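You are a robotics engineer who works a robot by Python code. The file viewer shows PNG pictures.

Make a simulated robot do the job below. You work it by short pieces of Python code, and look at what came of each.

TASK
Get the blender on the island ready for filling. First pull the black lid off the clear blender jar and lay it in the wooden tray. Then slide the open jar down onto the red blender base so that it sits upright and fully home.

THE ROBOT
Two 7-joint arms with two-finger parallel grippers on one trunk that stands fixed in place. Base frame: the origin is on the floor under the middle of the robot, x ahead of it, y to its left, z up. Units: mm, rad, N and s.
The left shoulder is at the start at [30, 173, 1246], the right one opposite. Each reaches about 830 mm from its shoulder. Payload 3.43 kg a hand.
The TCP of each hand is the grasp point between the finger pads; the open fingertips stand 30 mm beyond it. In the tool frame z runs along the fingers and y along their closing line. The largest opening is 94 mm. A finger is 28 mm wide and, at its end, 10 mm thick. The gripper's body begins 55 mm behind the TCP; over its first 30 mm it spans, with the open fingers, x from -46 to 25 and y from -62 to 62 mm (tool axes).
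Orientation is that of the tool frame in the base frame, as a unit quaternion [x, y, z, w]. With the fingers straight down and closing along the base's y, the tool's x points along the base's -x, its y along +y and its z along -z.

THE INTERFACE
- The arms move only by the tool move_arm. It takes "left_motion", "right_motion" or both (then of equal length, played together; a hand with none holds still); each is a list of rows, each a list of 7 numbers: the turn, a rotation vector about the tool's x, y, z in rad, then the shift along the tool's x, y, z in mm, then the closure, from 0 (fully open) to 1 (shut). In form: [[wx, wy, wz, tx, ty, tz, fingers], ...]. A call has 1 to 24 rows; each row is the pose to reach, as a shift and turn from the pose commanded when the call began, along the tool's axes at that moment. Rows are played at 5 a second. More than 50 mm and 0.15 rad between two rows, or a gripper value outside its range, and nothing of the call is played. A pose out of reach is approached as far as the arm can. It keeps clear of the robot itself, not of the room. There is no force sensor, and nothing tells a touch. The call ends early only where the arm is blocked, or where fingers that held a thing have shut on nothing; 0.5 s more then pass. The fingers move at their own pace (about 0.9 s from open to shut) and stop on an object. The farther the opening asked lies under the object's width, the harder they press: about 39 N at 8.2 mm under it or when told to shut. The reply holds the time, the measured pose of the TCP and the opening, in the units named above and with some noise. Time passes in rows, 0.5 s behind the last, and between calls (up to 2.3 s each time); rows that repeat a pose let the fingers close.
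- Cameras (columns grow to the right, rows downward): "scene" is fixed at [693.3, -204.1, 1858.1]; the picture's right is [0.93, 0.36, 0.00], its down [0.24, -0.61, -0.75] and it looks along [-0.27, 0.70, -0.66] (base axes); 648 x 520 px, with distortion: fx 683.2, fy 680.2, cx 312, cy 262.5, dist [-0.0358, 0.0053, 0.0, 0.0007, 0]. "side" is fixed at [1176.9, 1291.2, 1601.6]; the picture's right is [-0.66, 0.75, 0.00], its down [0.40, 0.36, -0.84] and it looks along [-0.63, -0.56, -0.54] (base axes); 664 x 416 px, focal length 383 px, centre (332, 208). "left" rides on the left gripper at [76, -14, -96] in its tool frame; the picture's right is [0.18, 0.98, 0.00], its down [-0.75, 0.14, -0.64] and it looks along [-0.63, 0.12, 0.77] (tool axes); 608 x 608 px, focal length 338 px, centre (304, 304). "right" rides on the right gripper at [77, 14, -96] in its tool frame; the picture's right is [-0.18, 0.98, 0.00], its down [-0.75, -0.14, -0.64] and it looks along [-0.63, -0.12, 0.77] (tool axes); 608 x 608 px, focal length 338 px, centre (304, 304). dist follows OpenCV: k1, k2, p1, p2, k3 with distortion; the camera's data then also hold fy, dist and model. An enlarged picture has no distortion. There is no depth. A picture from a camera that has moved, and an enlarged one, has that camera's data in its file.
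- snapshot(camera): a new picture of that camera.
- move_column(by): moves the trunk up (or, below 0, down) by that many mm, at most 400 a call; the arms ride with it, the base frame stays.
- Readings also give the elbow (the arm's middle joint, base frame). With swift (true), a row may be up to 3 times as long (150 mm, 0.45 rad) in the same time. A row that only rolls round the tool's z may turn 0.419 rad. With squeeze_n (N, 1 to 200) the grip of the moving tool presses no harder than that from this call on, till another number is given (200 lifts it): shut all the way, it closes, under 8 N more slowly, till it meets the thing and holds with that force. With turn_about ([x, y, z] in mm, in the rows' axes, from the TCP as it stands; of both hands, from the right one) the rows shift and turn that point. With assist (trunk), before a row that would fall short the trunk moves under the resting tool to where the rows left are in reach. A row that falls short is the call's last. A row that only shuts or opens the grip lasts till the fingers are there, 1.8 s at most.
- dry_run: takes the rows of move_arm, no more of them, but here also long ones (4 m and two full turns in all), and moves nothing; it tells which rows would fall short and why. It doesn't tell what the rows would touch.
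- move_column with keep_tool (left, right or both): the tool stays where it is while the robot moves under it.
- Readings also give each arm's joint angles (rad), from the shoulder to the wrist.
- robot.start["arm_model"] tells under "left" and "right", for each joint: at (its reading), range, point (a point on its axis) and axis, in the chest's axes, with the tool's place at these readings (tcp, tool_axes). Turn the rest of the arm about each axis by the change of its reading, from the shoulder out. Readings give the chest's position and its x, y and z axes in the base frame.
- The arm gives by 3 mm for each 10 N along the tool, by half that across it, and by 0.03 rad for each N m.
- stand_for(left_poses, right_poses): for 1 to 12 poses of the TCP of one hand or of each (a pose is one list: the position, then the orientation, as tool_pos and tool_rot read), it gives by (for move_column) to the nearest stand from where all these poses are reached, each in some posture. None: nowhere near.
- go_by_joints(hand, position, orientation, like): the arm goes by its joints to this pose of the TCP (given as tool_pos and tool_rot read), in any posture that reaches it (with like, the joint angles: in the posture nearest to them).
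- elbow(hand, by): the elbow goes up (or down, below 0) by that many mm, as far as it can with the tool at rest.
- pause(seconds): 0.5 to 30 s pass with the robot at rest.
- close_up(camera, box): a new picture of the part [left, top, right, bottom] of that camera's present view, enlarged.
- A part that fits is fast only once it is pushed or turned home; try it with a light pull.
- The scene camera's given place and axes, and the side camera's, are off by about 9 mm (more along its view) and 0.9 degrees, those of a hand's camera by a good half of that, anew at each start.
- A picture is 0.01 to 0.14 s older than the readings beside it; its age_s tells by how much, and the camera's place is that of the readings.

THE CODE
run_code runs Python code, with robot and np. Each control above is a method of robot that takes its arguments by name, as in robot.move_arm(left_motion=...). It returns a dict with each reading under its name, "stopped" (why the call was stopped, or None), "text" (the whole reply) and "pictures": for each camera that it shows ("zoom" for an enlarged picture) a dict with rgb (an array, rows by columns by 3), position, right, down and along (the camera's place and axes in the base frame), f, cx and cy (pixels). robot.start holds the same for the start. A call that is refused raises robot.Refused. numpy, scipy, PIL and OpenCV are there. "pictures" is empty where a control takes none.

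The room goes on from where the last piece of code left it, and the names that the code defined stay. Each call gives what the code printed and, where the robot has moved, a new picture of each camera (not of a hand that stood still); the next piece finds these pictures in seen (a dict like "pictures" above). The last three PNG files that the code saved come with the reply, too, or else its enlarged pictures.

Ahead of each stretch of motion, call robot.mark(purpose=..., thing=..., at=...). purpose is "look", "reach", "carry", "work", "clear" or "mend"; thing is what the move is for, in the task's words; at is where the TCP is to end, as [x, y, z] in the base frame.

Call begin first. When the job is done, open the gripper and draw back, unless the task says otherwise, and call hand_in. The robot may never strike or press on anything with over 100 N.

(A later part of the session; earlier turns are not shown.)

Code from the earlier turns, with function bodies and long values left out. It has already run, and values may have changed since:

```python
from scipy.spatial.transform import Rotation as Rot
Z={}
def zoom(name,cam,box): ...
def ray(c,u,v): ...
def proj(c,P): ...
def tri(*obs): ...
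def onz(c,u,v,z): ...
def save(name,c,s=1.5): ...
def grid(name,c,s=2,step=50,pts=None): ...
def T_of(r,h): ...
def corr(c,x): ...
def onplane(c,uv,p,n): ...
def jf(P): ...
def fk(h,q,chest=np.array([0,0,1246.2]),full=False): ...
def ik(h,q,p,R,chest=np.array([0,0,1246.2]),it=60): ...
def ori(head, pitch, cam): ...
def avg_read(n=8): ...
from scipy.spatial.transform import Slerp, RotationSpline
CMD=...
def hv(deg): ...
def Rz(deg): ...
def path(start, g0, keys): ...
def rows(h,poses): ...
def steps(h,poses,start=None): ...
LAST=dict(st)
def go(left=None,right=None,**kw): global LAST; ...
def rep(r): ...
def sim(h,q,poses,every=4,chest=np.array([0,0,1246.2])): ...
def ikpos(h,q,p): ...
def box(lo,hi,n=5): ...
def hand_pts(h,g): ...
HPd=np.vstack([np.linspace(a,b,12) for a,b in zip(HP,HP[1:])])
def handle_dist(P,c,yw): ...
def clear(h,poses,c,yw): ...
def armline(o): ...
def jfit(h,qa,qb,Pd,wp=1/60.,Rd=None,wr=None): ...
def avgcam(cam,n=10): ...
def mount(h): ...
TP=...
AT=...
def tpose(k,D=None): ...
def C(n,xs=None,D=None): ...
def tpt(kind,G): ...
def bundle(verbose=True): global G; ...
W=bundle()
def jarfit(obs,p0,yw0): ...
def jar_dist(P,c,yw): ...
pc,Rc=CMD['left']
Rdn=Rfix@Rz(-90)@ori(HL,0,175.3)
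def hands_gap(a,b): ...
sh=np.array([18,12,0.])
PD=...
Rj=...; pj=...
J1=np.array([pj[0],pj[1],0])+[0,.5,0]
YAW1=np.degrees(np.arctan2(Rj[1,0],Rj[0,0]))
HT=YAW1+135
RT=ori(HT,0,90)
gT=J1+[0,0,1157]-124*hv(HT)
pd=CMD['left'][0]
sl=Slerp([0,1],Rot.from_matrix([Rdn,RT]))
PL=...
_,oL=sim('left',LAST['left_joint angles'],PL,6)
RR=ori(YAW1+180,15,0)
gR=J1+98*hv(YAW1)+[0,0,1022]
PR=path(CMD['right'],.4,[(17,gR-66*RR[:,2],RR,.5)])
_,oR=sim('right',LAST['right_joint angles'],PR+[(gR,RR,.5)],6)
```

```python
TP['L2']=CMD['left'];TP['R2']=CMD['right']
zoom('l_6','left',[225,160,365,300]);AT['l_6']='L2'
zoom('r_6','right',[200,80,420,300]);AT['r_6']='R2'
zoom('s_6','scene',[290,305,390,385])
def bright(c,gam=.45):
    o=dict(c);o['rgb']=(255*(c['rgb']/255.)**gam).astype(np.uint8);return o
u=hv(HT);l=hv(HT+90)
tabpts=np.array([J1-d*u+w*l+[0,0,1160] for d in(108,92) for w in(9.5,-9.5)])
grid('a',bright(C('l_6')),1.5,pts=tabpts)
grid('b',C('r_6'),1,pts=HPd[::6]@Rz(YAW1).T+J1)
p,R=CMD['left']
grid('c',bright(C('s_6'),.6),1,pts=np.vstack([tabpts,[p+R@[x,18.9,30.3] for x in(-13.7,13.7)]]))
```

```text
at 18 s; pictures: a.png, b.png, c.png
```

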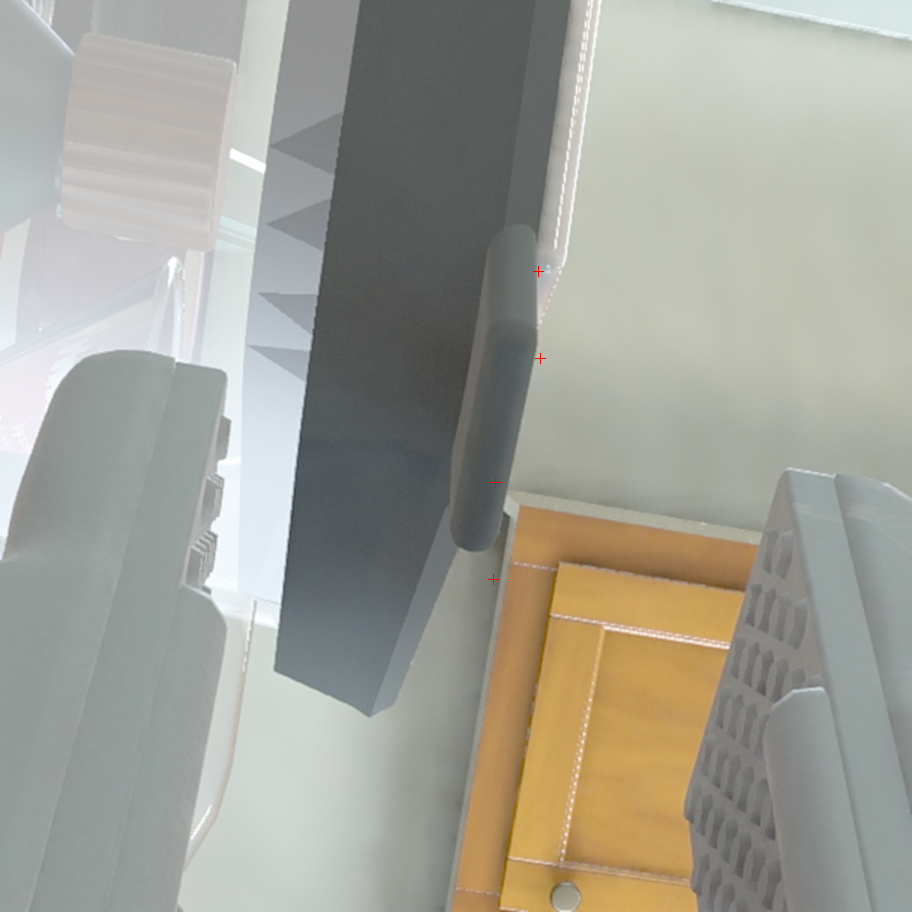

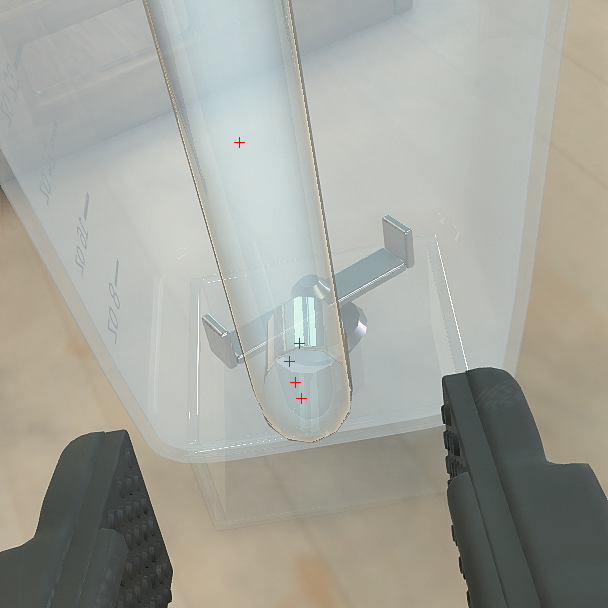

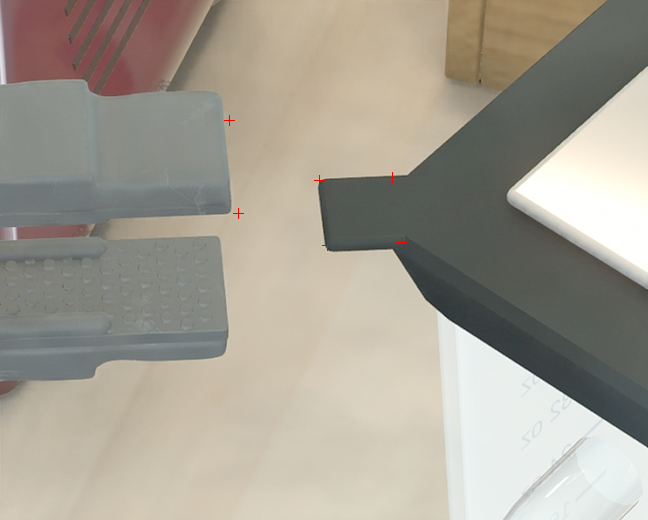

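```python
gR=J1+98*hv(YAW1)+[0,0,1022]+1.2*hv(YAW1+90)
gT=J1+[0,0,1158.0]-123*hv(HT)+0.5*hv(HT+90)
PL=path(CMD['left'],.62,[(5,gT,RT,.75)])+[(gT,RT,.75)]
PR=path(CMD['right'],.5,[(5,gR,RR,.6)])+[(gR,RR,1.)]
robot.mark(purpose='reach',thing='clear blender jar (handle)',at=[float(v) for v in gR])
r=go(PL,PR)
TP['L3']=CMD['left']
zoom('l_7','left',[225,190,365,330]);AT['l_7']='L3'
zoom('s_7','scene',[300,310,480,480])
grid('a',bright(C('l_7')),1);grid('b',bright(C('s_7'),.7),1.4)
```

```text
stopped: None
left [ 473.9  397.6 1157.6] dp [-0.2 -0.  -0.4] drot(deg,base) [ 0.04  0.07 -0.11] w 22.6 elbow [302.2, 159.2, 1417.1] q [-0.37, 1.019, -1.087, 2.349, 0.113, -1.518, -1.049]
right [ 554.1  358.2 1022.3] dp [0.3 0.7 0.3] drot(deg,base) [-0.07  0.11  0.3 ] w 21.6 elbow [301.9, 5.6, 1239.6] q [-0.567, 1.665, -0.099, 0.815, 1.99, 0.607, 0.668]
chest [0.7, -0.1, 1245.8] t 20.0
at 20 s; pictures: scene, right, left, side, a.png, b.png
```

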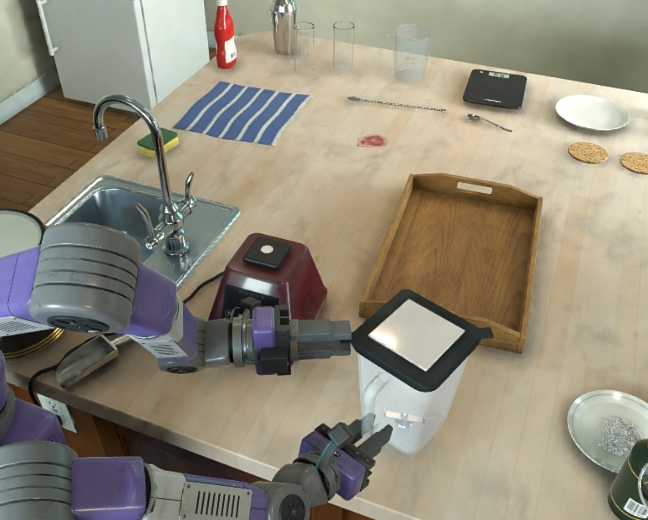

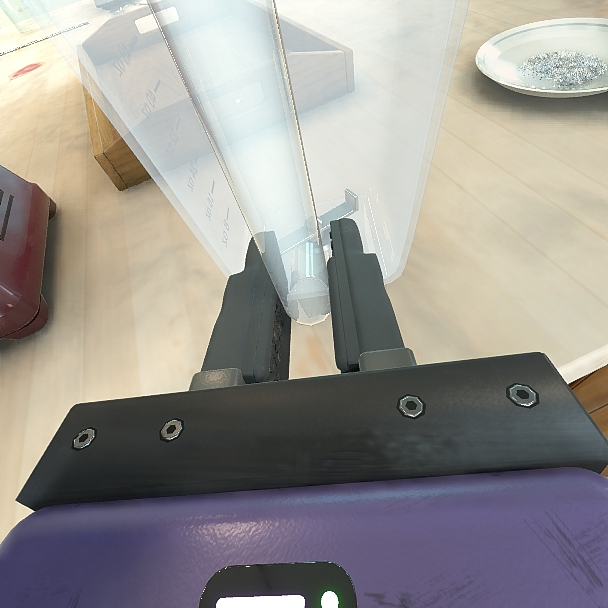

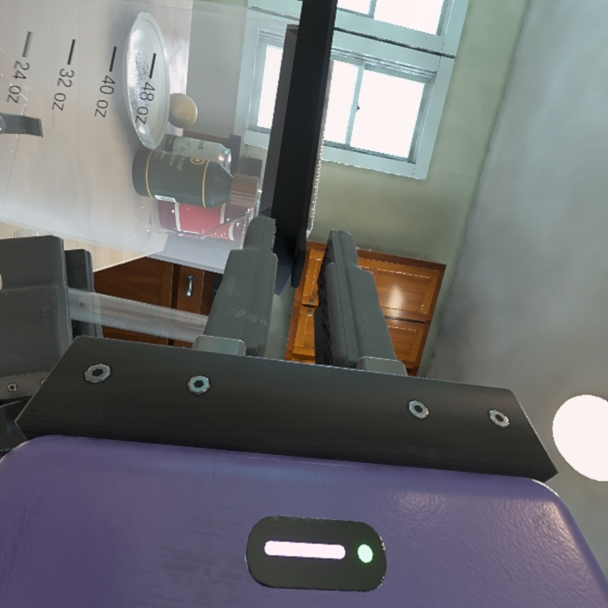

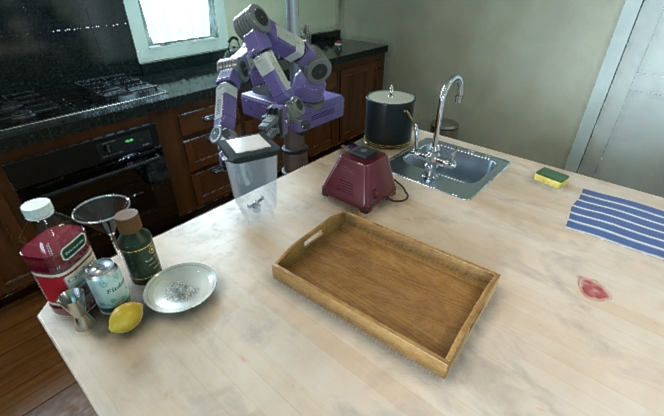

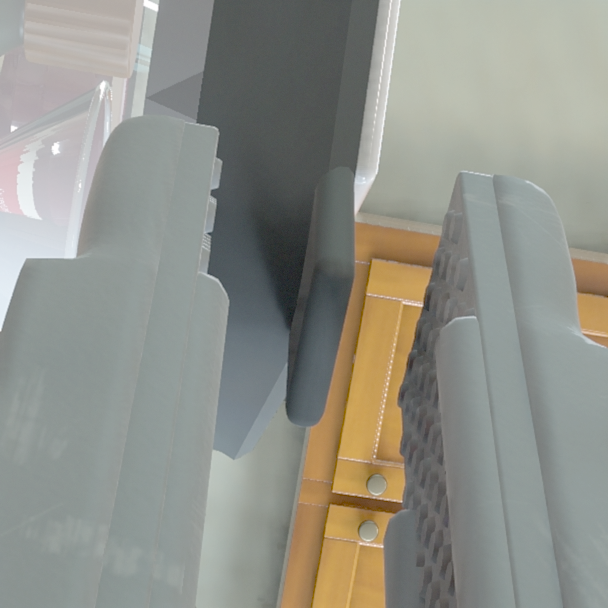

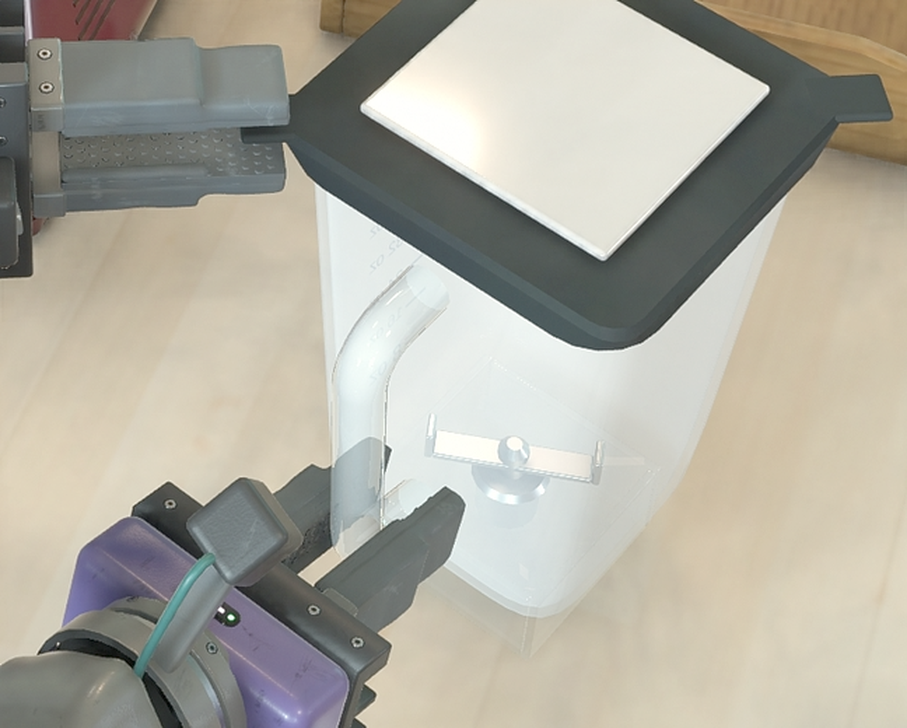

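```python
robot.mark(purpose='work',thing='black lid',at=[float(v) for v in gT+[0,0,12]])
r=go([(gT,RT,1.),(gT+[0,0,1],RT,1.)]+[(gT+[0,0,z],RT,1.) for z in(3,6,9,12)])
zoom('l_8','left',[170,60,450,340])
zoom('d_8','side',[188,110,308,230])
grid('a',bright(Z['l_8']),1);grid('b',bright(C('d_8'),.7),1.4)
```

```text
stopped: None
left [ 473.7  398.9 1168.4] dp [-0.4  1.3 -1.6] drot(deg,base) [ 0.06  0.25 -0.15] w 4.2 elbow [296.3, 153.2, 1428.7] q [-0.398, 0.986, -1.117, 2.361, 0.091, -1.491, -1.054]
right [ 552.9  357.  1023.3] dp [-0.9 -0.5  1.3] drot(deg,base) [-0.15 -0.06  0.28] w 21.6 elbow [297.9, 9.8, 1241.4] q [-0.569, 1.663, -0.101, 0.817, 1.988, 0.609, 0.667]
chest [0.6, -0.0, 1245.8] t 22.3
at 22 s; pictures: scene, left, side, a.png, b.png
```

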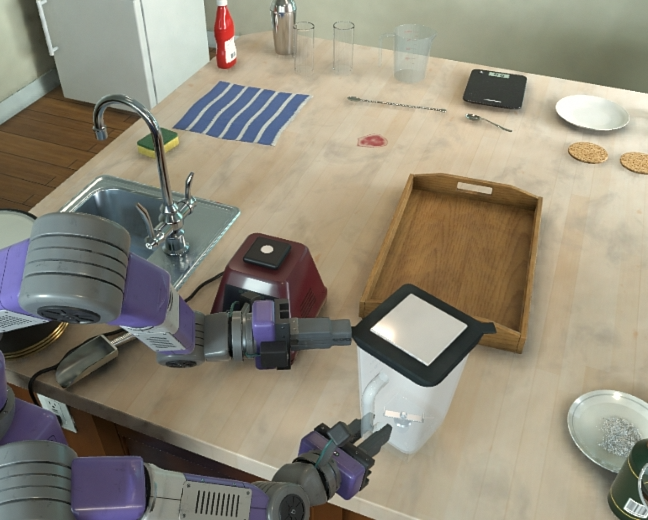

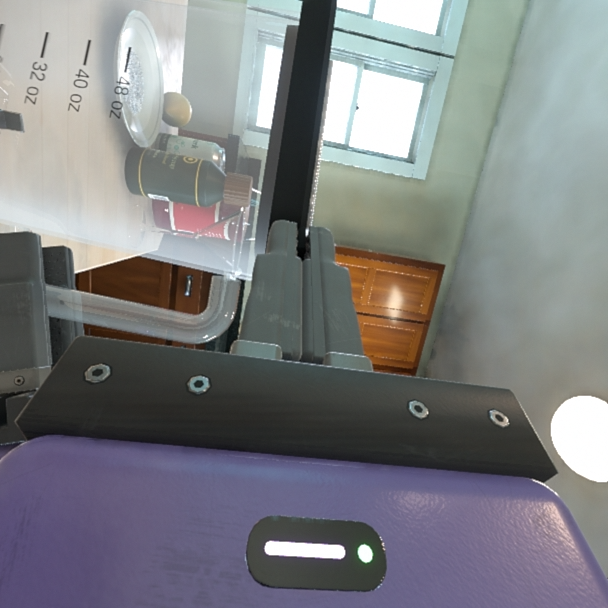

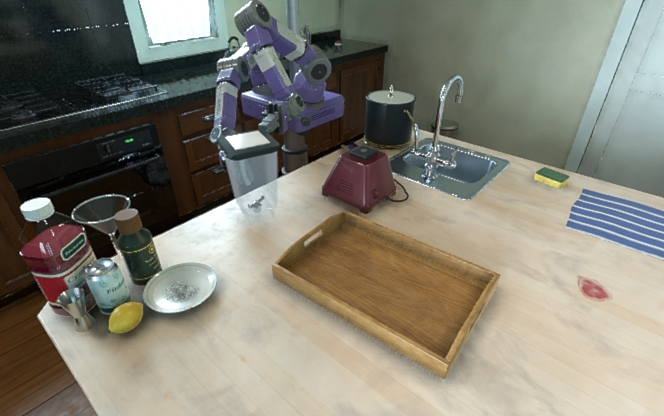

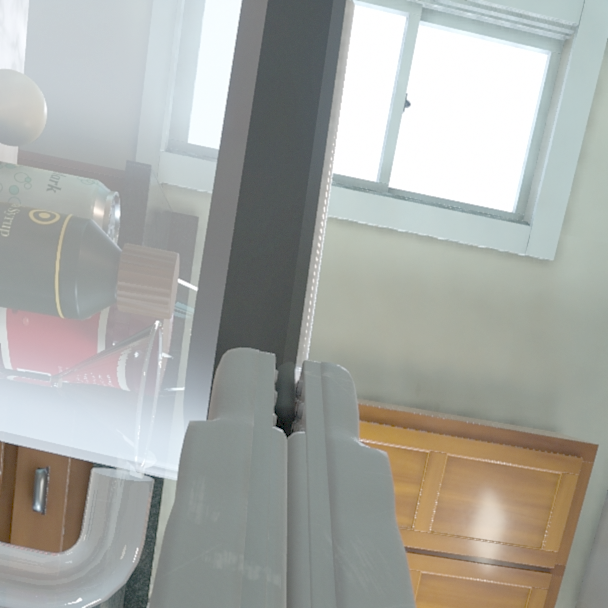

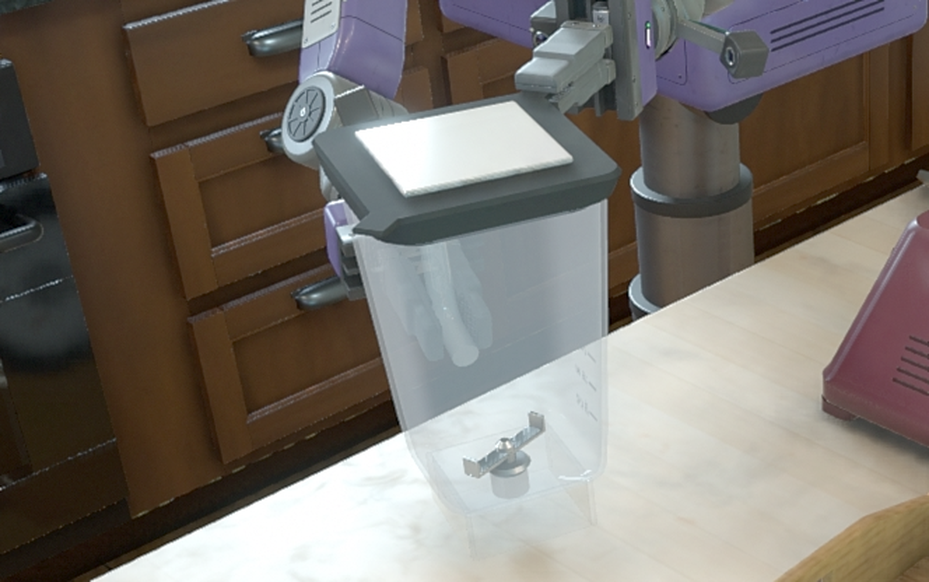

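```python
robot.mark(purpose='work',thing='black lid',at=[float(v) for v in gT+[0,0,50]])
r=go([(gT+[0,0,z],RT,1.) for z in(15,19,23,28,35,43,50)])
zoom('s_9','scene',[310,230,520,420])
zoom('d_9','side',[188,95,308,215])
grid('a',bright(Z['s_9'],.7),1);grid('b',bright(C('d_9'),.7),1)
```

```text
stopped: None
left [ 473.9  397.5 1207.2] dp [-0.2 -0.1 -0.8] drot(deg,base) [ 0.04  0.07 -0.11] w 4.2 elbow [271.2, 152.0, 1460.2] q [-0.501, 0.883, -1.213, 2.384, 0.026, -1.401, -1.08]
right [ 553.1  356.9 1023.3] dp [-0.7 -0.6  1.3] drot(deg,base) [-0.15 -0.06  0.28] w 21.6 elbow [300.0, 8.3, 1241.1] q [-0.567, 1.665, -0.101, 0.813, 1.984, 0.609, 0.672]
chest [0.4, -0.0, 1245.8] t 24.0
at 24 s; pictures: scene, left, side, a.png, b.png
```

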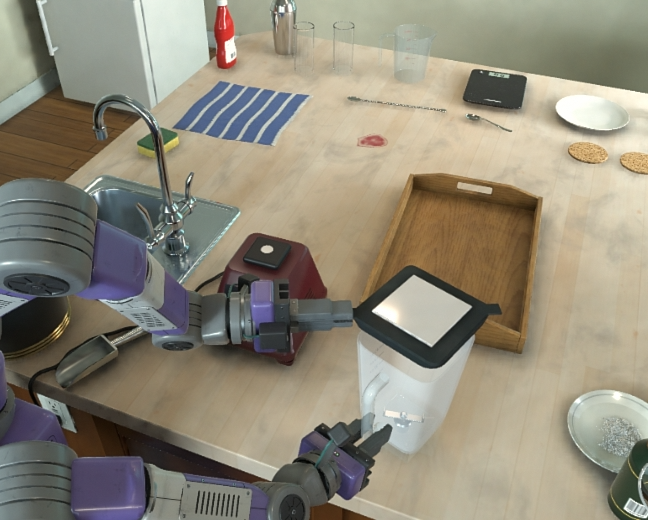

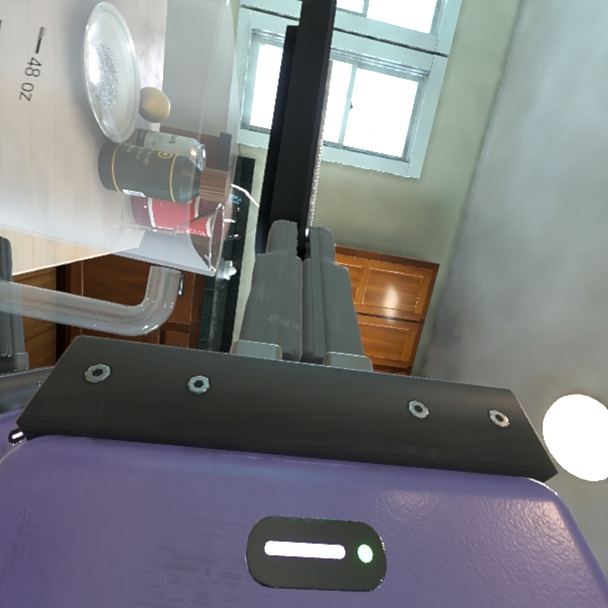

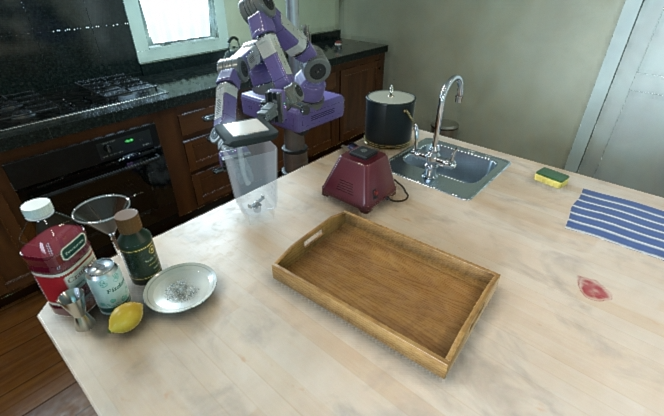

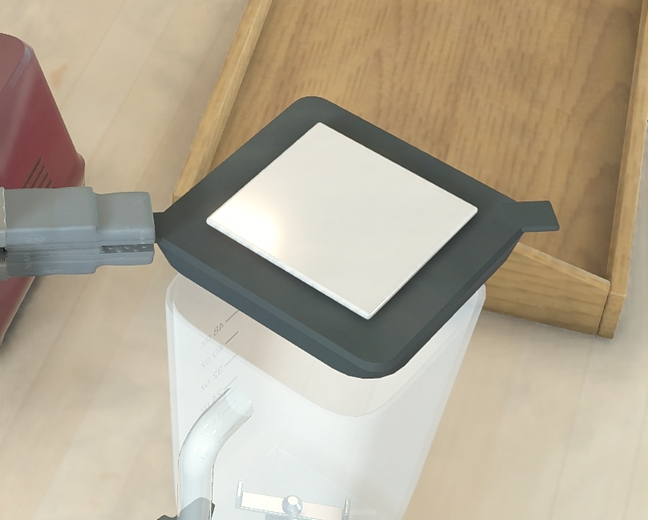

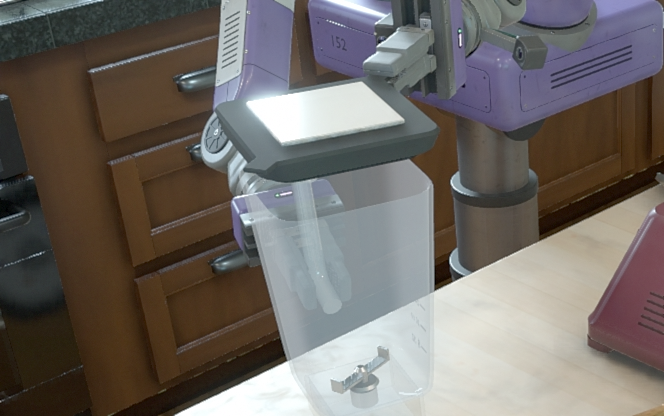

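```python
pL,RLd=jarfit([('s_9','far',(478,208)),('s_9','right',(369,317)),('s_9','near',(206,219)),('s_9','left',(320,121)),
('d_9','far',(282,143)),('d_9','right',(245,102)),('d_9','near',(362,81)),('d_9','left',(405,120))],[585,451,970],-110)
p,R=CMD['left']
lid_top=pL+RLd@[0,0,239.2];LIDp=R.T@(lid_top-p);LIDR=R.T@RLd;print('lid top centre in tool',LIDp.round(1))
eyj=hv(YAW1+90)
for uv,d in(((340/1.5,150/1.5),68),((272/1.5,145/1.5),63),((287/1.5,20/1.5),63)): print(onplane(C('l_6'),uv,J1-d*eyj,eyj).round(1))
def rsq(hw,r,z):
    return np.array([[sx*(hw-r+r*np.cos(a)),sy*(hw-r+r*np.sin(a)),z] for sx in(1,-1) for sy in(1,-1) for a in np.linspace(0,np.pi/2,5)]+[[s*hw,t,z] for s in(1,-1) for t in(-30,0,30)]+[[t,s*hw,z] for s in(1,-1) for t in(-30,0,30)])
LID=np.vstack([rsq(71,16,0),rsq(68,16,-17),rsq(62,14,-24),[[-83,70,-3.5],[-70,83,-3.5]]])
LIDt=LID@LIDR.T+LIDp
tr0=W['tr_nl']*[1,1,0];tx=(W['tr_nr']-W['tr_nl'])*[1,1,0];TW=np.linalg.norm(tx);tx/=TW;ty=np.array([-tx[1],tx[0],0])
wall=np.array([tr0+a*tx+b*ty+[0,0,np.interp(a,[0,10,72,TW-72,TW-10,TW],[963,963,983,983,963,963])] for a in np.arange(0,TW,4) for b in(0,10)]+[tr0+a*tx+b*ty+[0,0,963] for a in(0,10,TW-10,TW) for b in np.arange(0,460,4)])
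from scipy.spatial import cKDTree
BC=np.array([271.3,619.4,0])
basep=np.vstack([rsq(hw,15,z)+BC for hw,z in zip(np.linspace(112,57,12),np.linspace(945,1070,12))]+[box([-57,-57,1070],[57,57,1070],8)+BC,box([-36,-36,1087],[36,36,1087],6)+BC])
def hand_dense(h,g):
    w=47*(1-g);s=-14 if h=='left' else 14
    return np.vstack([box([-14,w,5],[14,w+10,30]),box([-18,w,-55],[18,w+16,5],9),box([-14,-w-10,5],[14,-w,30]),box([-18,-w-16,-55],[18,-w,5],9),
     box([-25,-50,-85],[25,50,-55],9),box([-46,-22,-110],[-25,22,-55]),box([-36,-48,-125],[36,48,-85],9),box([-45,-45,-250],[45,45,-125],13),box([60,s-16,-125],[95,s+16,-85])])
tw=cKDTree(wall);tb=cKDTree(basep)
ql=np.array(LAST['left_joint angles'])
res=[]
for th in(18,22,26):
  for hd in(55,62,70,78):
    for x in range(480,580,15):
      for y in range(700,800,15):
        R=ori(hd,th,90);L=LIDt@R.T;p=np.array([x,y,930.5-L[:,2].min()]);L=L+p
        wr=p-205*R[:,2];reach=np.linalg.norm(wr-[30,173,1246])
        if reach>615: continue
        a=(L-tr0)@tx;b=(L-tr0)@ty
        if a.min()<25 or b.min()<35: continue
        H=hand_dense('left',0.)@R.T+p
        res.append((th,hd,x,y,round(p[2]),int(reach),int(tw.query(H)[0].min()),int(tb.query(H)[0].min()),int(jar_dist(H,J1,YAW1).min()),int(a.min()),int(b.min())))
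for th in(18,22,26):
    rr=sorted([r_ for r_ in res if r_[0]==th and r_[7]>35 and r_[8]>35],key=lambda r_:-r_[6]);print(*rr[:6],sep='\n')
```

```text
bottom [587.5 450.7 969.6] tilt about x,y [-0.05  0.13] yaw -109.46 res [-0.  -0.  -0.  -0.6  0.2 -0.2 -0.4  0.3 -0.3  0.2  0.6  0.1 -0.3  0.3 -0.6 -0.4]
lid top centre in tool [ -1.2   0.8 125.7]
[ 504.6  426.  1143.1]
[ 509.8  425.8 1137.4]
[ 513.5  436.1 1137.1]
(18, 55, 570, 715, 1017, 597, 2, 52, 41, 141, 44)
(18, 55, 555, 715, 1017, 586, 1, 40, 54, 126, 45)
(18, 62, 540, 715, 1017, 582, 1, 44, 46, 94, 49)
(18, 62, 540, 760, 1017, 612, 1, 41, 66, 97, 94)
(18, 70, 525, 730, 1017, 592, 1, 41, 40, 60, 68)
(18, 70, 525, 760, 1017, 611, 1, 43, 50, 62, 98)
(22, 62, 525, 775, 1030, 610, 10, 41, 81, 82, 109)
(22, 70, 510, 775, 1030, 608, 10, 37, 65, 47, 113)
(22, 62, 525, 760, 1030, 599, 4, 41, 74, 81, 94)
(22, 62, 540, 760, 1030, 610, 4, 55, 61, 96, 93)
(22, 70, 510, 760, 1030, 598, 4, 36, 60, 46, 98)
(22, 70, 525, 760, 1030, 609, 3, 50, 45, 61, 96)
(26, 62, 495, 790, 1042, 602, 38, 37, 115, 51, 124)
(26, 62, 510, 790, 1042, 611, 35, 48, 102, 66, 123)
(26, 70, 495, 790, 1042, 609, 35, 43, 84, 32, 127)
(26, 62, 495, 775, 1042, 590, 30, 37, 108, 50, 109)
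(26, 55, 525, 775, 1042, 606, 27, 44, 106, 95, 103)
(26, 70, 495, 775, 1042, 598, 27, 36, 79, 31, 112)
at 24 s; pictures: none, as the robot has not moved
```

```python
zoom('d_10','side',[310,200,400,260]);zoom('s_10','scene',[395,162,555,240])
inner=lambda z:[tr0+a*tx+b*ty+[0,0,z] for a,b in[(10,10),(10,60),(10,120),(60,10),(10,447),(100,447),(200,447),(TW-10,447),(TW-10,380)]]
grid('a',bright(C('d_10'),.6),1.4,pts=inner(930)+inner(962.5));grid('b',bright(C('s_10'),.6),1.4,pts=inner(930)+inner(962.5))
```

```text
at 24 s; pictures: a.png, b.png
```

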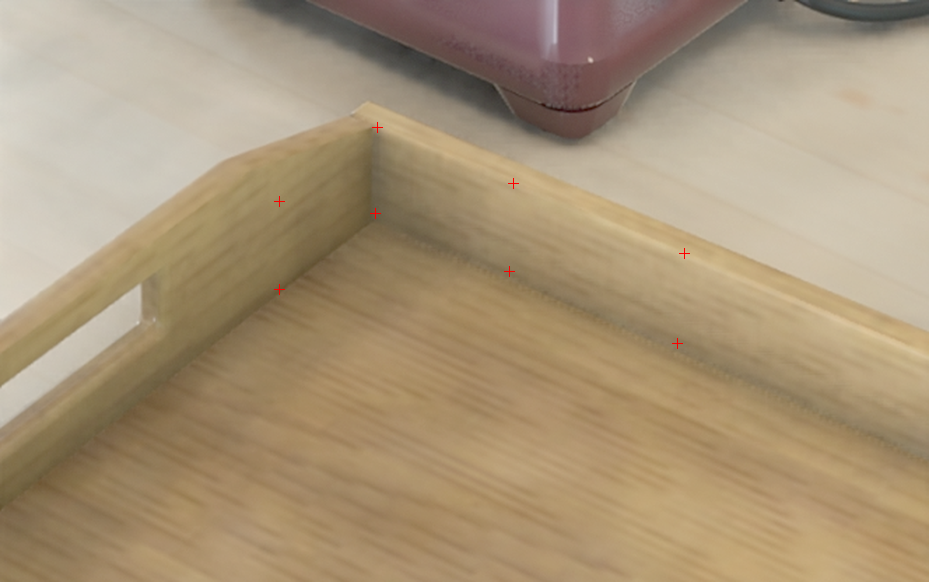

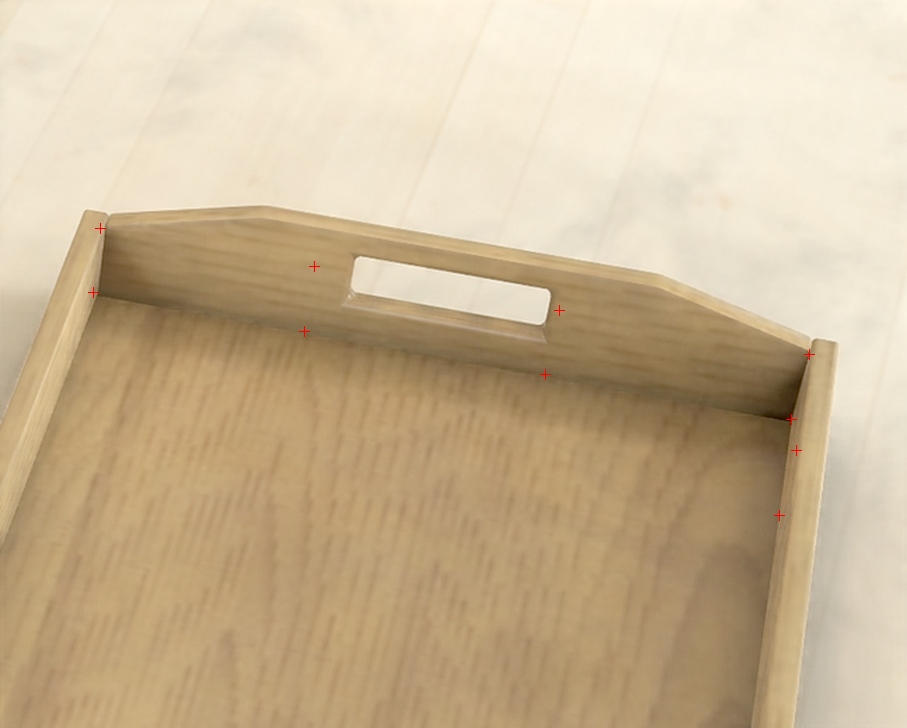

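```python
LID=np.vstack([rsq(71,16,0),rsq(68,16,-17),rsq(63,14,-23),[[-83,70,-3.5],[-70,83,-3.5]]]);LIDt=LID@LIDR.T+LIDp
HD=62;RP=ori(HD,26,90);pP=np.array([500,783,929.5-(LIDt@RP.T)[:,2].min()]);print(pP)
p0,R0=CMD['left'];sl=Slerp([0,1],Rot.from_matrix([R0,RP]))
PL=path(CMD['left'],1,[(7,[482,550,1212],sl(.35).as_matrix(),1),(13,[495,725,1150],sl(.85).as_matrix(),1),(17,pP+[0,-4,30],RP,1),(21,pP,RP,1)])
print(steps('left',PL));qe,oL=sim('left',ql,PL,4)
def env(oL,gs,lid=True):
    for i,((q,P,p,R),g) in enumerate(zip(oL,gs)):
        H=hand_dense('left',g)@R.T+p;L=LIDt@R.T+p;F=np.linspace(P[4],P[5],15)
        print(i+1,'hand: wall',int(tw.query(H)[0].min()),'base',int(tb.query(H)[0].min()),'jar',int(jar_dist(H,J1,YAW1).min()),'floor',int(H[:,2].min()-930),'| forearm base',int(tb.query(F)[0].min()-50),'jar',int(jar_dist(F,J1,YAW1).min()-50),*(['| lid jar',int(jar_dist(L,J1,YAW1).min()),'wall',int(tw.query(L)[0].min())] if lid else []))
env(oL[::2],[1]*30)
# lowering on the lower finger
u=hv(HD);Lw=LIDt@RP.T+pP;piv=Lw[Lw[:,2].argmin()];tip=(np.array([76.4,-76.4,-3.5])@LIDR.T+LIDp)@RP.T+pP
ax=hv(HD+90)
def tip_at(phi): return piv+Rot.from_rotvec(ax*np.radians(phi-26)).apply(tip-piv)
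print('tip in tool',RP.T@(tip-pP))
def hold(phi,th,s,g):
    R=ori(HD,th,90);return (tip_at(phi)-R@[0,-47*(1-g),30-s],R,g)
low=[hold(12.3,26,14,0),hold(8,29,14,0),hold(4,32,13,0),hold(1,34,12,0),hold(-0.3,34,11,0)]
print([l_[0].round(1) for l_ in low]);_,o2=sim('left',qe,low,5);env(o2,[0]*9,False)
print(robot.dry_run(left_motion=rows('left',PL+low[::2]))['text'])
```

```text
[ 500.          783.         1041.21334305]
(np.float64(34.9), 0.065)
l 4 tcp [ 477.  466. 1210.] q [-0.43  0.82 -1.26  2.26 -0.03 -1.17 -1.05] err 0.0 elb [ 266.  180. 1469.] wr [ 306.  355. 1229.]
l 8 tcp [ 484.  578. 1209.] q [-0.2   0.81 -1.25  1.95 -0.15 -0.86 -0.93] err 0.0 elb [ 272.  234. 1453.] wr [ 332.  446. 1249.]
l 12 tcp [ 493.  703. 1164.] q [ 0.17  0.93 -1.1   1.45 -0.23 -0.44 -0.75] err 0.0 elb [ 288.  308. 1389.] wr [ 377.  549. 1234.]
l 16 tcp [ 500.  773. 1087.] q [ 0.48  1.14 -0.95  0.96 -0.25 -0.14 -0.65] err 0.0 elb [ 284.  369. 1299.] wr [ 408.  611. 1174.]
l 20 tcp [ 500.  783. 1044.] q [ 0.56  1.26 -0.97  0.79 -0.2  -0.08 -0.62] err 0.0 elb [ 280.  380. 1254.] wr [ 413.  620. 1134.]
l 21 tcp [ 500.  783. 1041.] q [ 0.56  1.27 -0.97  0.79 -0.2  -0.08 -0.62] err 0.0 elb [ 280.  380. 1251.] wr [ 413.  620. 1131.]
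1 hand: wall 325 base 160 jar 25 floor 229 | forearm base 241 jar 170 | lid jar 15 wall 251
2 hand: wall 306 base 145 jar 28 floor 232 | forearm base 224 jar 156 | lid jar 11 wall 224
3 hand: wall 269 base 126 jar 36 floor 236 | forearm base 196 jar 139 | lid jar 11 wall 196
4 hand: wall 239 base 115 jar 48 floor 240 | forearm base 171 jar 132 | lid jar 31 wall 175
5 hand: wall 207 base 112 jar 67 floor 235 | forearm base 150 jar 127 | lid jar 88 wall 153
6 hand: wall 176 base 100 jar 84 floor 216 | forearm base 124 jar 128 | lid jar 158 wall 134
7 hand: wall 147 base 90 jar 98 floor 194 | forearm base 113 jar 114 | lid jar 216 wall 119
8 hand: wall 104 base 70 jar 107 floor 155 | forearm base 92 jar 105 | lid jar 255 wall 92
9 hand: wall 69 base 54 jar 105 floor 119 | forearm base 74 jar 99 | lid jar 278 wall 60
10 hand: wall 50 base 47 jar 107 floor 98 | forearm base 60 jar 100 | lid jar 283 wall 50
11 hand: wall 42 base 40 jar 107 floor 89 | forearm base 54 jar 101 | lid jar 285 wall 47
tip in tool [-1.11463341 -2.41141251 17.68370264]
[array([ 501.7,  783.9, 1039. ]), array([ 501.1,  782.6, 1024.7]), array([ 500.6,  781.7, 1011.6]), array([ 500.3,  781.1, 1001.8]), array([499.6, 780. , 998. ])]
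l 5 tcp [500. 780. 998.] q [ 0.73  1.29 -0.59  0.57 -0.36  0.13 -0.78] err 0.0 elb [ 253.  408. 1226.] wr [ 420.  630. 1113.]
1 hand: wall 31 base 40 jar 106 floor 44 | forearm base 54 jar 100
2 hand: wall 22 base 39 jar 106 floor 30 | forearm base 52 jar 104
3 hand: wall 14 base 39 jar 106 floor 17 | forearm base 50 jar 108
4 hand: wall 9 base 38 jar 106 floor 7 | forearm base 47 jar 110
5 hand: wall 7 base 35 jar 106 floor 4 | forearm base 44 jar 110
every row is in reach
at 24 s; pictures: scene, side
```

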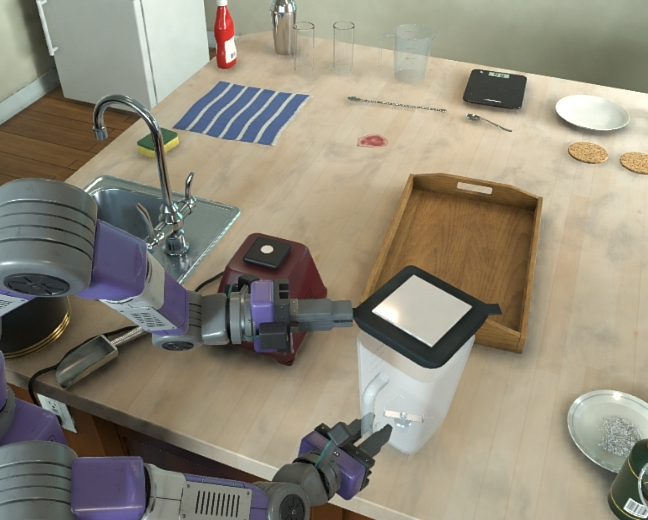

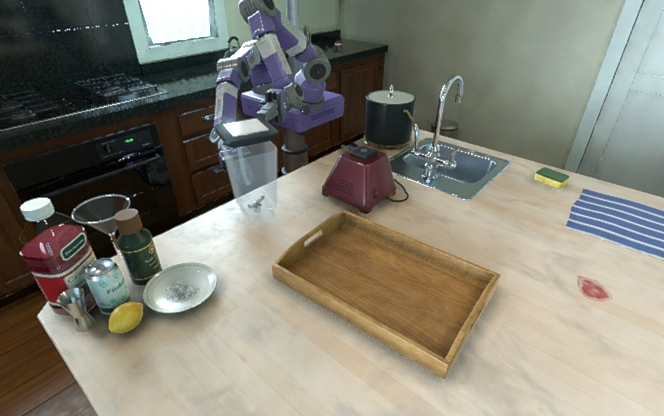

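```python
def plan(x,y,hd):
    global HD,RP,pP,piv,tip,ax
    HD=hd;RP=ori(HD,26,90);pP=np.array([x,y,929.5-(LIDt@RP.T)[:,2].min()])
    Lw=LIDt@RP.T+pP;piv=Lw[Lw[:,2].argmin()];tip=(np.array([76.4,-76.4,-3.5])@LIDR.T+LIDp)@RP.T+pP;ax=hv(HD+90)
    return [hold(12.3,26,14,0),hold(8,29,14,0),hold(4,33,13,0),hold(1,35,12,0),hold(0,36,11,0)],((Lw-tr0)@tx).min()
for x,y,hd in[(490,795,60),(490,802,60),(485,805,58),(495,800,58),(505,795,58)]:
    low,am=plan(x,y,hd);print(x,y,hd,am.round());_,o2=sim('left',qe,low,5);env(o2[-1:],[0],False)
low,_=plan(492,800,59)
PL=path(CMD['left'],1,[(7,[478,550,1220],ori(38,1,90),1),(14,[488,745,1150],ori(55,22,90),1),(18,pP+[0,-4,30],RP,1),(22,pP,RP,1)])
print(steps('left',PL));qe,oL=sim('left',ql,PL,6);env(oL[1::2],[1]*30)
print(robot.dry_run(left_motion=rows('left',PL[1::2]+low))['text'])
```

```text
490 795 60 51.0
l 5 tcp [490. 794. 999.] q [ 0.87  1.3  -0.23  0.43 -0.52  0.24 -0.97] err 0.0 elb [ 230.  426. 1211.] wr [ 408.  650. 1119.]
1 hand: wall 7 base 29 jar 128 floor 4 | forearm base 35 jar 133
490 802 60 52.0
l 4 tcp [ 491.  801. 1002.] q [ 0.92  1.37 -0.06  0.27 -0.61  0.31 -1.04] err 1.2 elb [ 225.  425. 1186.] wr [ 406.  655. 1119.]
l 5 tcp [490. 801. 999.] q [ 0.98  1.34  0.29  0.35 -1.1   0.33 -0.87] err 8.3 elb [ 217.  433. 1196.] wr [ 400.  657. 1117.]
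1 hand: wall 8 base 29 jar 132 floor 4 | forearm base 22 jar 144
485 805 58 51.0
l 5 tcp [485. 804. 999.] q [ 0.97  1.4   0.29  0.2  -0.82  0.36 -1.19] err 2.7 elb [ 221.  426. 1176.] wr [ 395.  663. 1119.]
1 hand: wall 3 base 21 jar 145 floor 4 | forearm base 16 jar 151
495 800 58 61.0
l 4 tcp [ 496.  799. 1002.] q [ 0.95  1.44  0.32  0.13 -0.86  0.37 -1.19] err 3.6 elb [ 228.  418. 1167.] wr [ 403.  656. 1118.]
l 5 tcp [495. 799. 999.] q [ 0.97  1.46  0.66  0.12 -1.19  0.41 -1.2 ] err 9.8 elb [ 231.  416. 1168.] wr [ 400.  657. 1115.]
1 hand: wall 10 base 29 jar 134 floor 4 | forearm base 10 jar 144
505 795 58 71.0
l 4 tcp [ 506.  794. 1002.] q [ 0.97  1.39  0.44  0.25 -1.15  0.35 -0.99] err 13.0 elb [ 226.  424. 1181.] wr [ 410.  651. 1116.]
l 5 tcp [505. 794. 999.] q [ 0.99  1.41  0.63  0.26 -1.34  0.39 -0.99] err 16.9 elb [ 225.  424. 1180.] wr [ 408.  652. 1113.]
1 hand: wall 18 base 37 jar 123 floor 4 | forearm base 15 jar 135
(np.float64(33.5), 0.067)
l 6 tcp [ 477.  524. 1219.] q [-0.28  0.86 -1.26  2.13 -0.02 -1.19 -1.02] err 0.0 elb [ 281.  208. 1448.] wr [ 312.  402. 1222.]
l 12 tcp [ 485.  699. 1178.] q [ 0.16  0.91 -1.14  1.52 -0.23 -0.58 -0.78] err 0.0 elb [ 286.  306. 1395.] wr [ 358.  548. 1234.]
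l 18 tcp [ 492.  796. 1071.] q [ 0.63  1.15 -0.78  0.81 -0.46 -0.1  -0.59] err 0.0 elb [ 261.  398. 1279.] wr [ 397.  638. 1161.]
l 22 tcp [ 492.  800. 1041.] q [ 0.67  1.24 -0.8   0.71 -0.43 -0.09 -0.57] err 0.0 elb [ 258.  404. 1249.] wr [ 397.  642. 1131.]
1 hand: wall 318 base 153 jar 25 floor 230 | forearm base 232 jar 163 | lid jar 22 wall 245
2 hand: wall 292 base 134 jar 39 floor 235 | forearm base 204 jar 145 | lid jar 26 wall 224
3 hand: wall 261 base 116 jar 51 floor 240 | forearm base 170 jar 132 | lid jar 31 wall 213
4 hand: wall 236 base 110 jar 67 floor 241 | forearm base 150 jar 129 | lid jar 62 wall 198
5 hand: wall 205 base 104 jar 77 floor 232 | forearm base 127 jar 134 | lid jar 119 wall 169
6 hand: wall 175 base 97 jar 104 floor 214 | forearm base 109 jar 138 | lid jar 183 wall 142
7 hand: wall 145 base 94 jar 119 floor 194 | forearm base 107 jar 130 | lid jar 236 wall 128
8 hand: wall 107 base 71 jar 130 floor 155 | forearm base 83 jar 126 | lid jar 273 wall 92
9 hand: wall 77 base 50 jar 131 floor 119 | forearm base 64 jar 124 | lid jar 294 wall 60
10 hand: wall 61 base 35 jar 133 floor 98 | forearm base 48 jar 125 | lid jar 299 wall 50
11 hand: wall 54 base 28 jar 133 floor 89 | forearm base 42 jar 126 | lid jar 301 wall 47
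every row is in reach
at 24 s; pictures: scene, side
```

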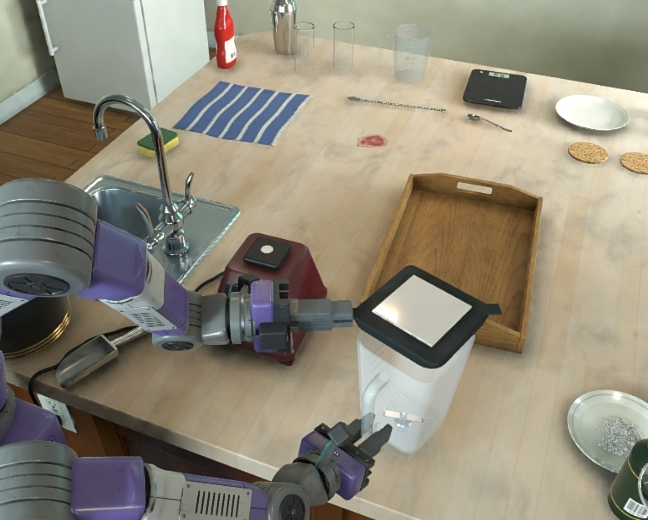

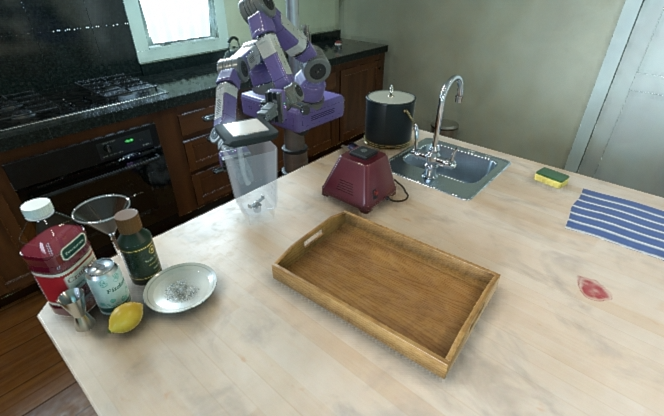

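```python
for x,y,hd in[(503,788,59),(506,786,60),(510,783,60),(505,786,56),(510,782,55)]:
    low,am=plan(x,y,hd);print(x,y,hd,am.round());_,o2=sim('left',qe,low,5);env(o2[-1:],[0],False)
```

```text
503 788 59 66.0
l 5 tcp [503. 787. 999.] q [ 0.88  1.34 -0.11  0.33 -0.61  0.29 -1.  ] err 0.0 elb [ 232.  422. 1196.] wr [ 418.  644. 1119.]
1 hand: wall 15 base 38 jar 117 floor 4 | forearm base 35 jar 122
506 786 60 66.0
l 5 tcp [506. 785. 999.] q [ 0.87  1.39 -0.17  0.25 -0.52  0.34 -1.02] err 0.0 elb [ 235.  417. 1183.] wr [ 424.  641. 1119.]
1 hand: wall 12 base 42 jar 110 floor 4 | forearm base 36 jar 115
510 783 60 70.0
l 5 tcp [510. 782. 999.] q [ 0.86  1.39 -0.19  0.24 -0.51  0.34 -1.01] err 0.3 elb [ 237.  415. 1182.] wr [ 427.  638. 1119.]
1 hand: wall 9 base 45 jar 105 floor 4 | forearm base 38 jar 110
505 786 56 75.0
l 5 tcp [505. 785. 999.] q [ 0.92  1.31  0.06  0.4  -0.78  0.26 -1.01] err 0.0 elb [ 227.  428. 1205.] wr [ 413.  647. 1119.]
1 hand: wall 15 base 33 jar 124 floor 4 | forearm base 33 jar 128
510 782 55 81.0
l 5 tcp [510. 781. 999.] q [ 0.92  1.31  0.1   0.4  -0.81  0.26 -1.02] err 0.0 elb [ 227.  428. 1206.] wr [ 415.  645. 1119.]
1 hand: wall 11 base 35 jar 121 floor 4 | forearm base 34 jar 125
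at 24 s; pictures: none, as the robot has not moved
```

```python
low,_=plan(503,786,58)
PL=path(CMD['left'],1,[(7,[481,550,1220],ori(38,1,90),1),(14,[497,735,1150],ori(54,22,90),1),(18,pP+[0,-4,28],RP,1),(22,pP+[0,0,.5],RP,1)])
d=robot.dry_run(left_motion=rows('left',PL[1::2]+low))['text'];print(d,steps('left',PL))
if 'every row' in d:
    robot.mark(purpose='carry',thing='black lid',at=[float(v) for v in pP])
    r=go(PL)
    zoom('s_11','scene',[340,170,540,340]);zoom('d_11','side',[270,160,430,300])
```

```text
every row is in reach (np.float64(31.9), 0.066)
stopped: None
left [ 503.1  785.7 1041.6] dp [ 0.1 -0.3 -0.1] drot(deg,base) [ 0.18 -0.19  0.01] w 4.2 elbow [269.2, 393.0, 1252.4] q [0.618, 1.237, -0.853, 0.768, -0.347, -0.122, -0.616]
right [ 553.6  357.  1023.4] dp [-0.2 -0.5  1.4] drot(deg,base) [-0.06 -0.1   0.04] w 21.6 elbow [298.5, 4.5, 1241.6] q [-0.567, 1.663, -0.101, 0.817, 1.99, 0.607, 0.663]
chest [0.6, -0.1, 1245.8] t 28.7
at 29 s; pictures: scene, left, side, 106_zoom.png, 107_zoom.png
```

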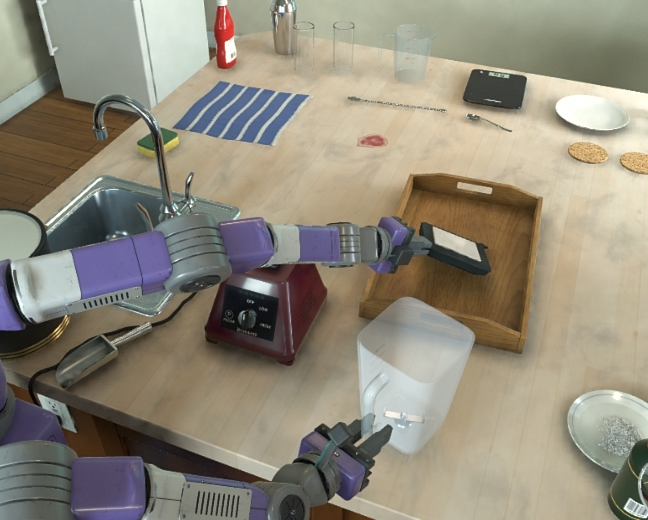

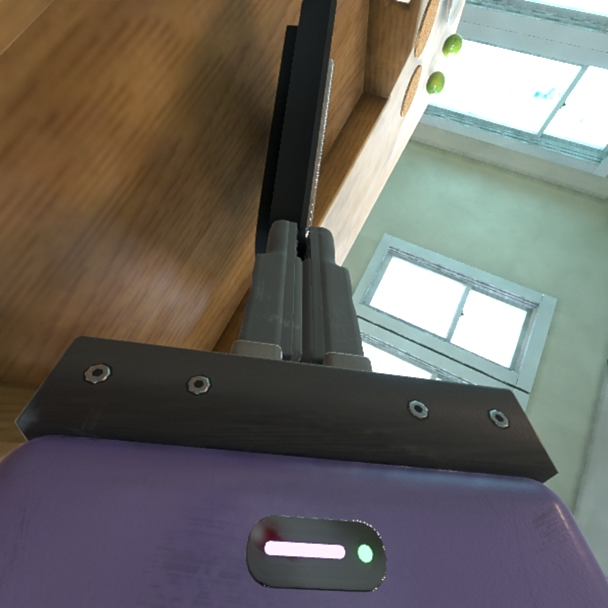

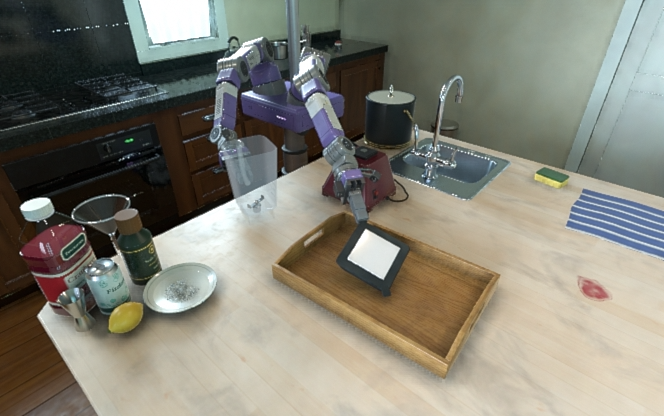

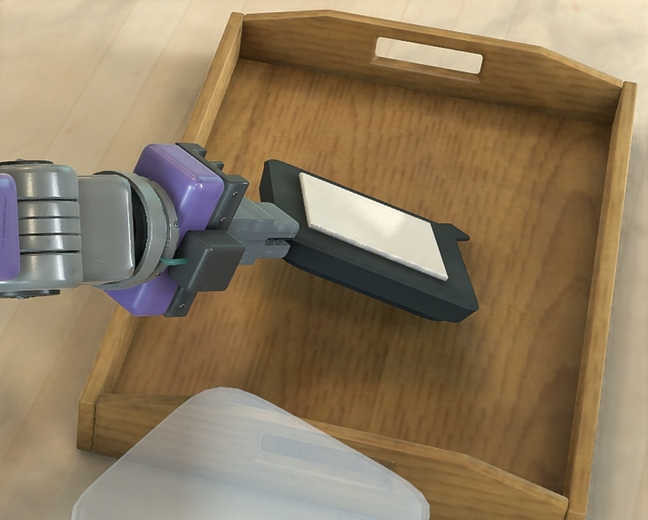

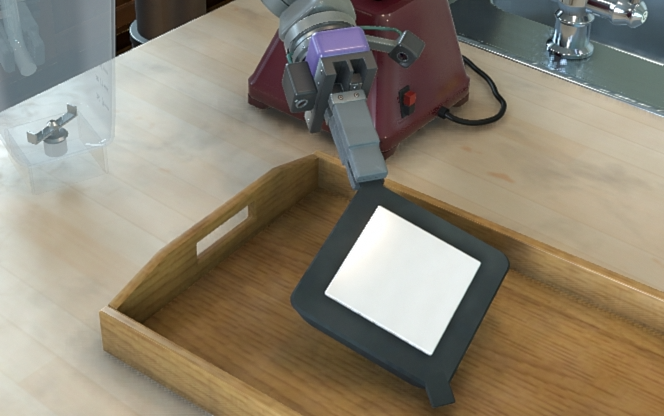

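```python
low=[hold(10.5,27.5,12,0),hold(7.5,30,12,0),hold(4,33,12,0),hold(1.3,35,11.5,0),hold(0,35.5,11,0)]
robot.mark(purpose='carry',thing='black lid',at=[float(v) for v in low[-1][0]])
r=go([(CMD['left'][0],CMD['left'][1],0.)]+low)
zoom('s_12','scene',[340,170,540,340]);zoom('d_12','side',[290,180,420,300])
```

```text
stopped: None
left [502.2 784.  999.2] dp [-1.  -0.2  0.4] drot(deg,base) [-0.22  0.29  0.12] w 93.6 elbow [234.1, 423.2, 1218.0] q [0.85, 1.274, -0.216, 0.487, -0.599, 0.201, -0.916]
right [ 553.6  357.1 1023.4] dp [-0.2 -0.4  1.4] drot(deg,base) [-0.06 -0.1   0.04] w 21.6 elbow [298.5, 4.5, 1241.6] q [-0.567, 1.663, -0.099, 0.817, 1.99, 0.607, 0.661]
chest [0.5, -0.1, 1245.8] t 31.4
at 31 s; pictures: scene, left, side, 110_zoom.png, 111_zoom.png
```

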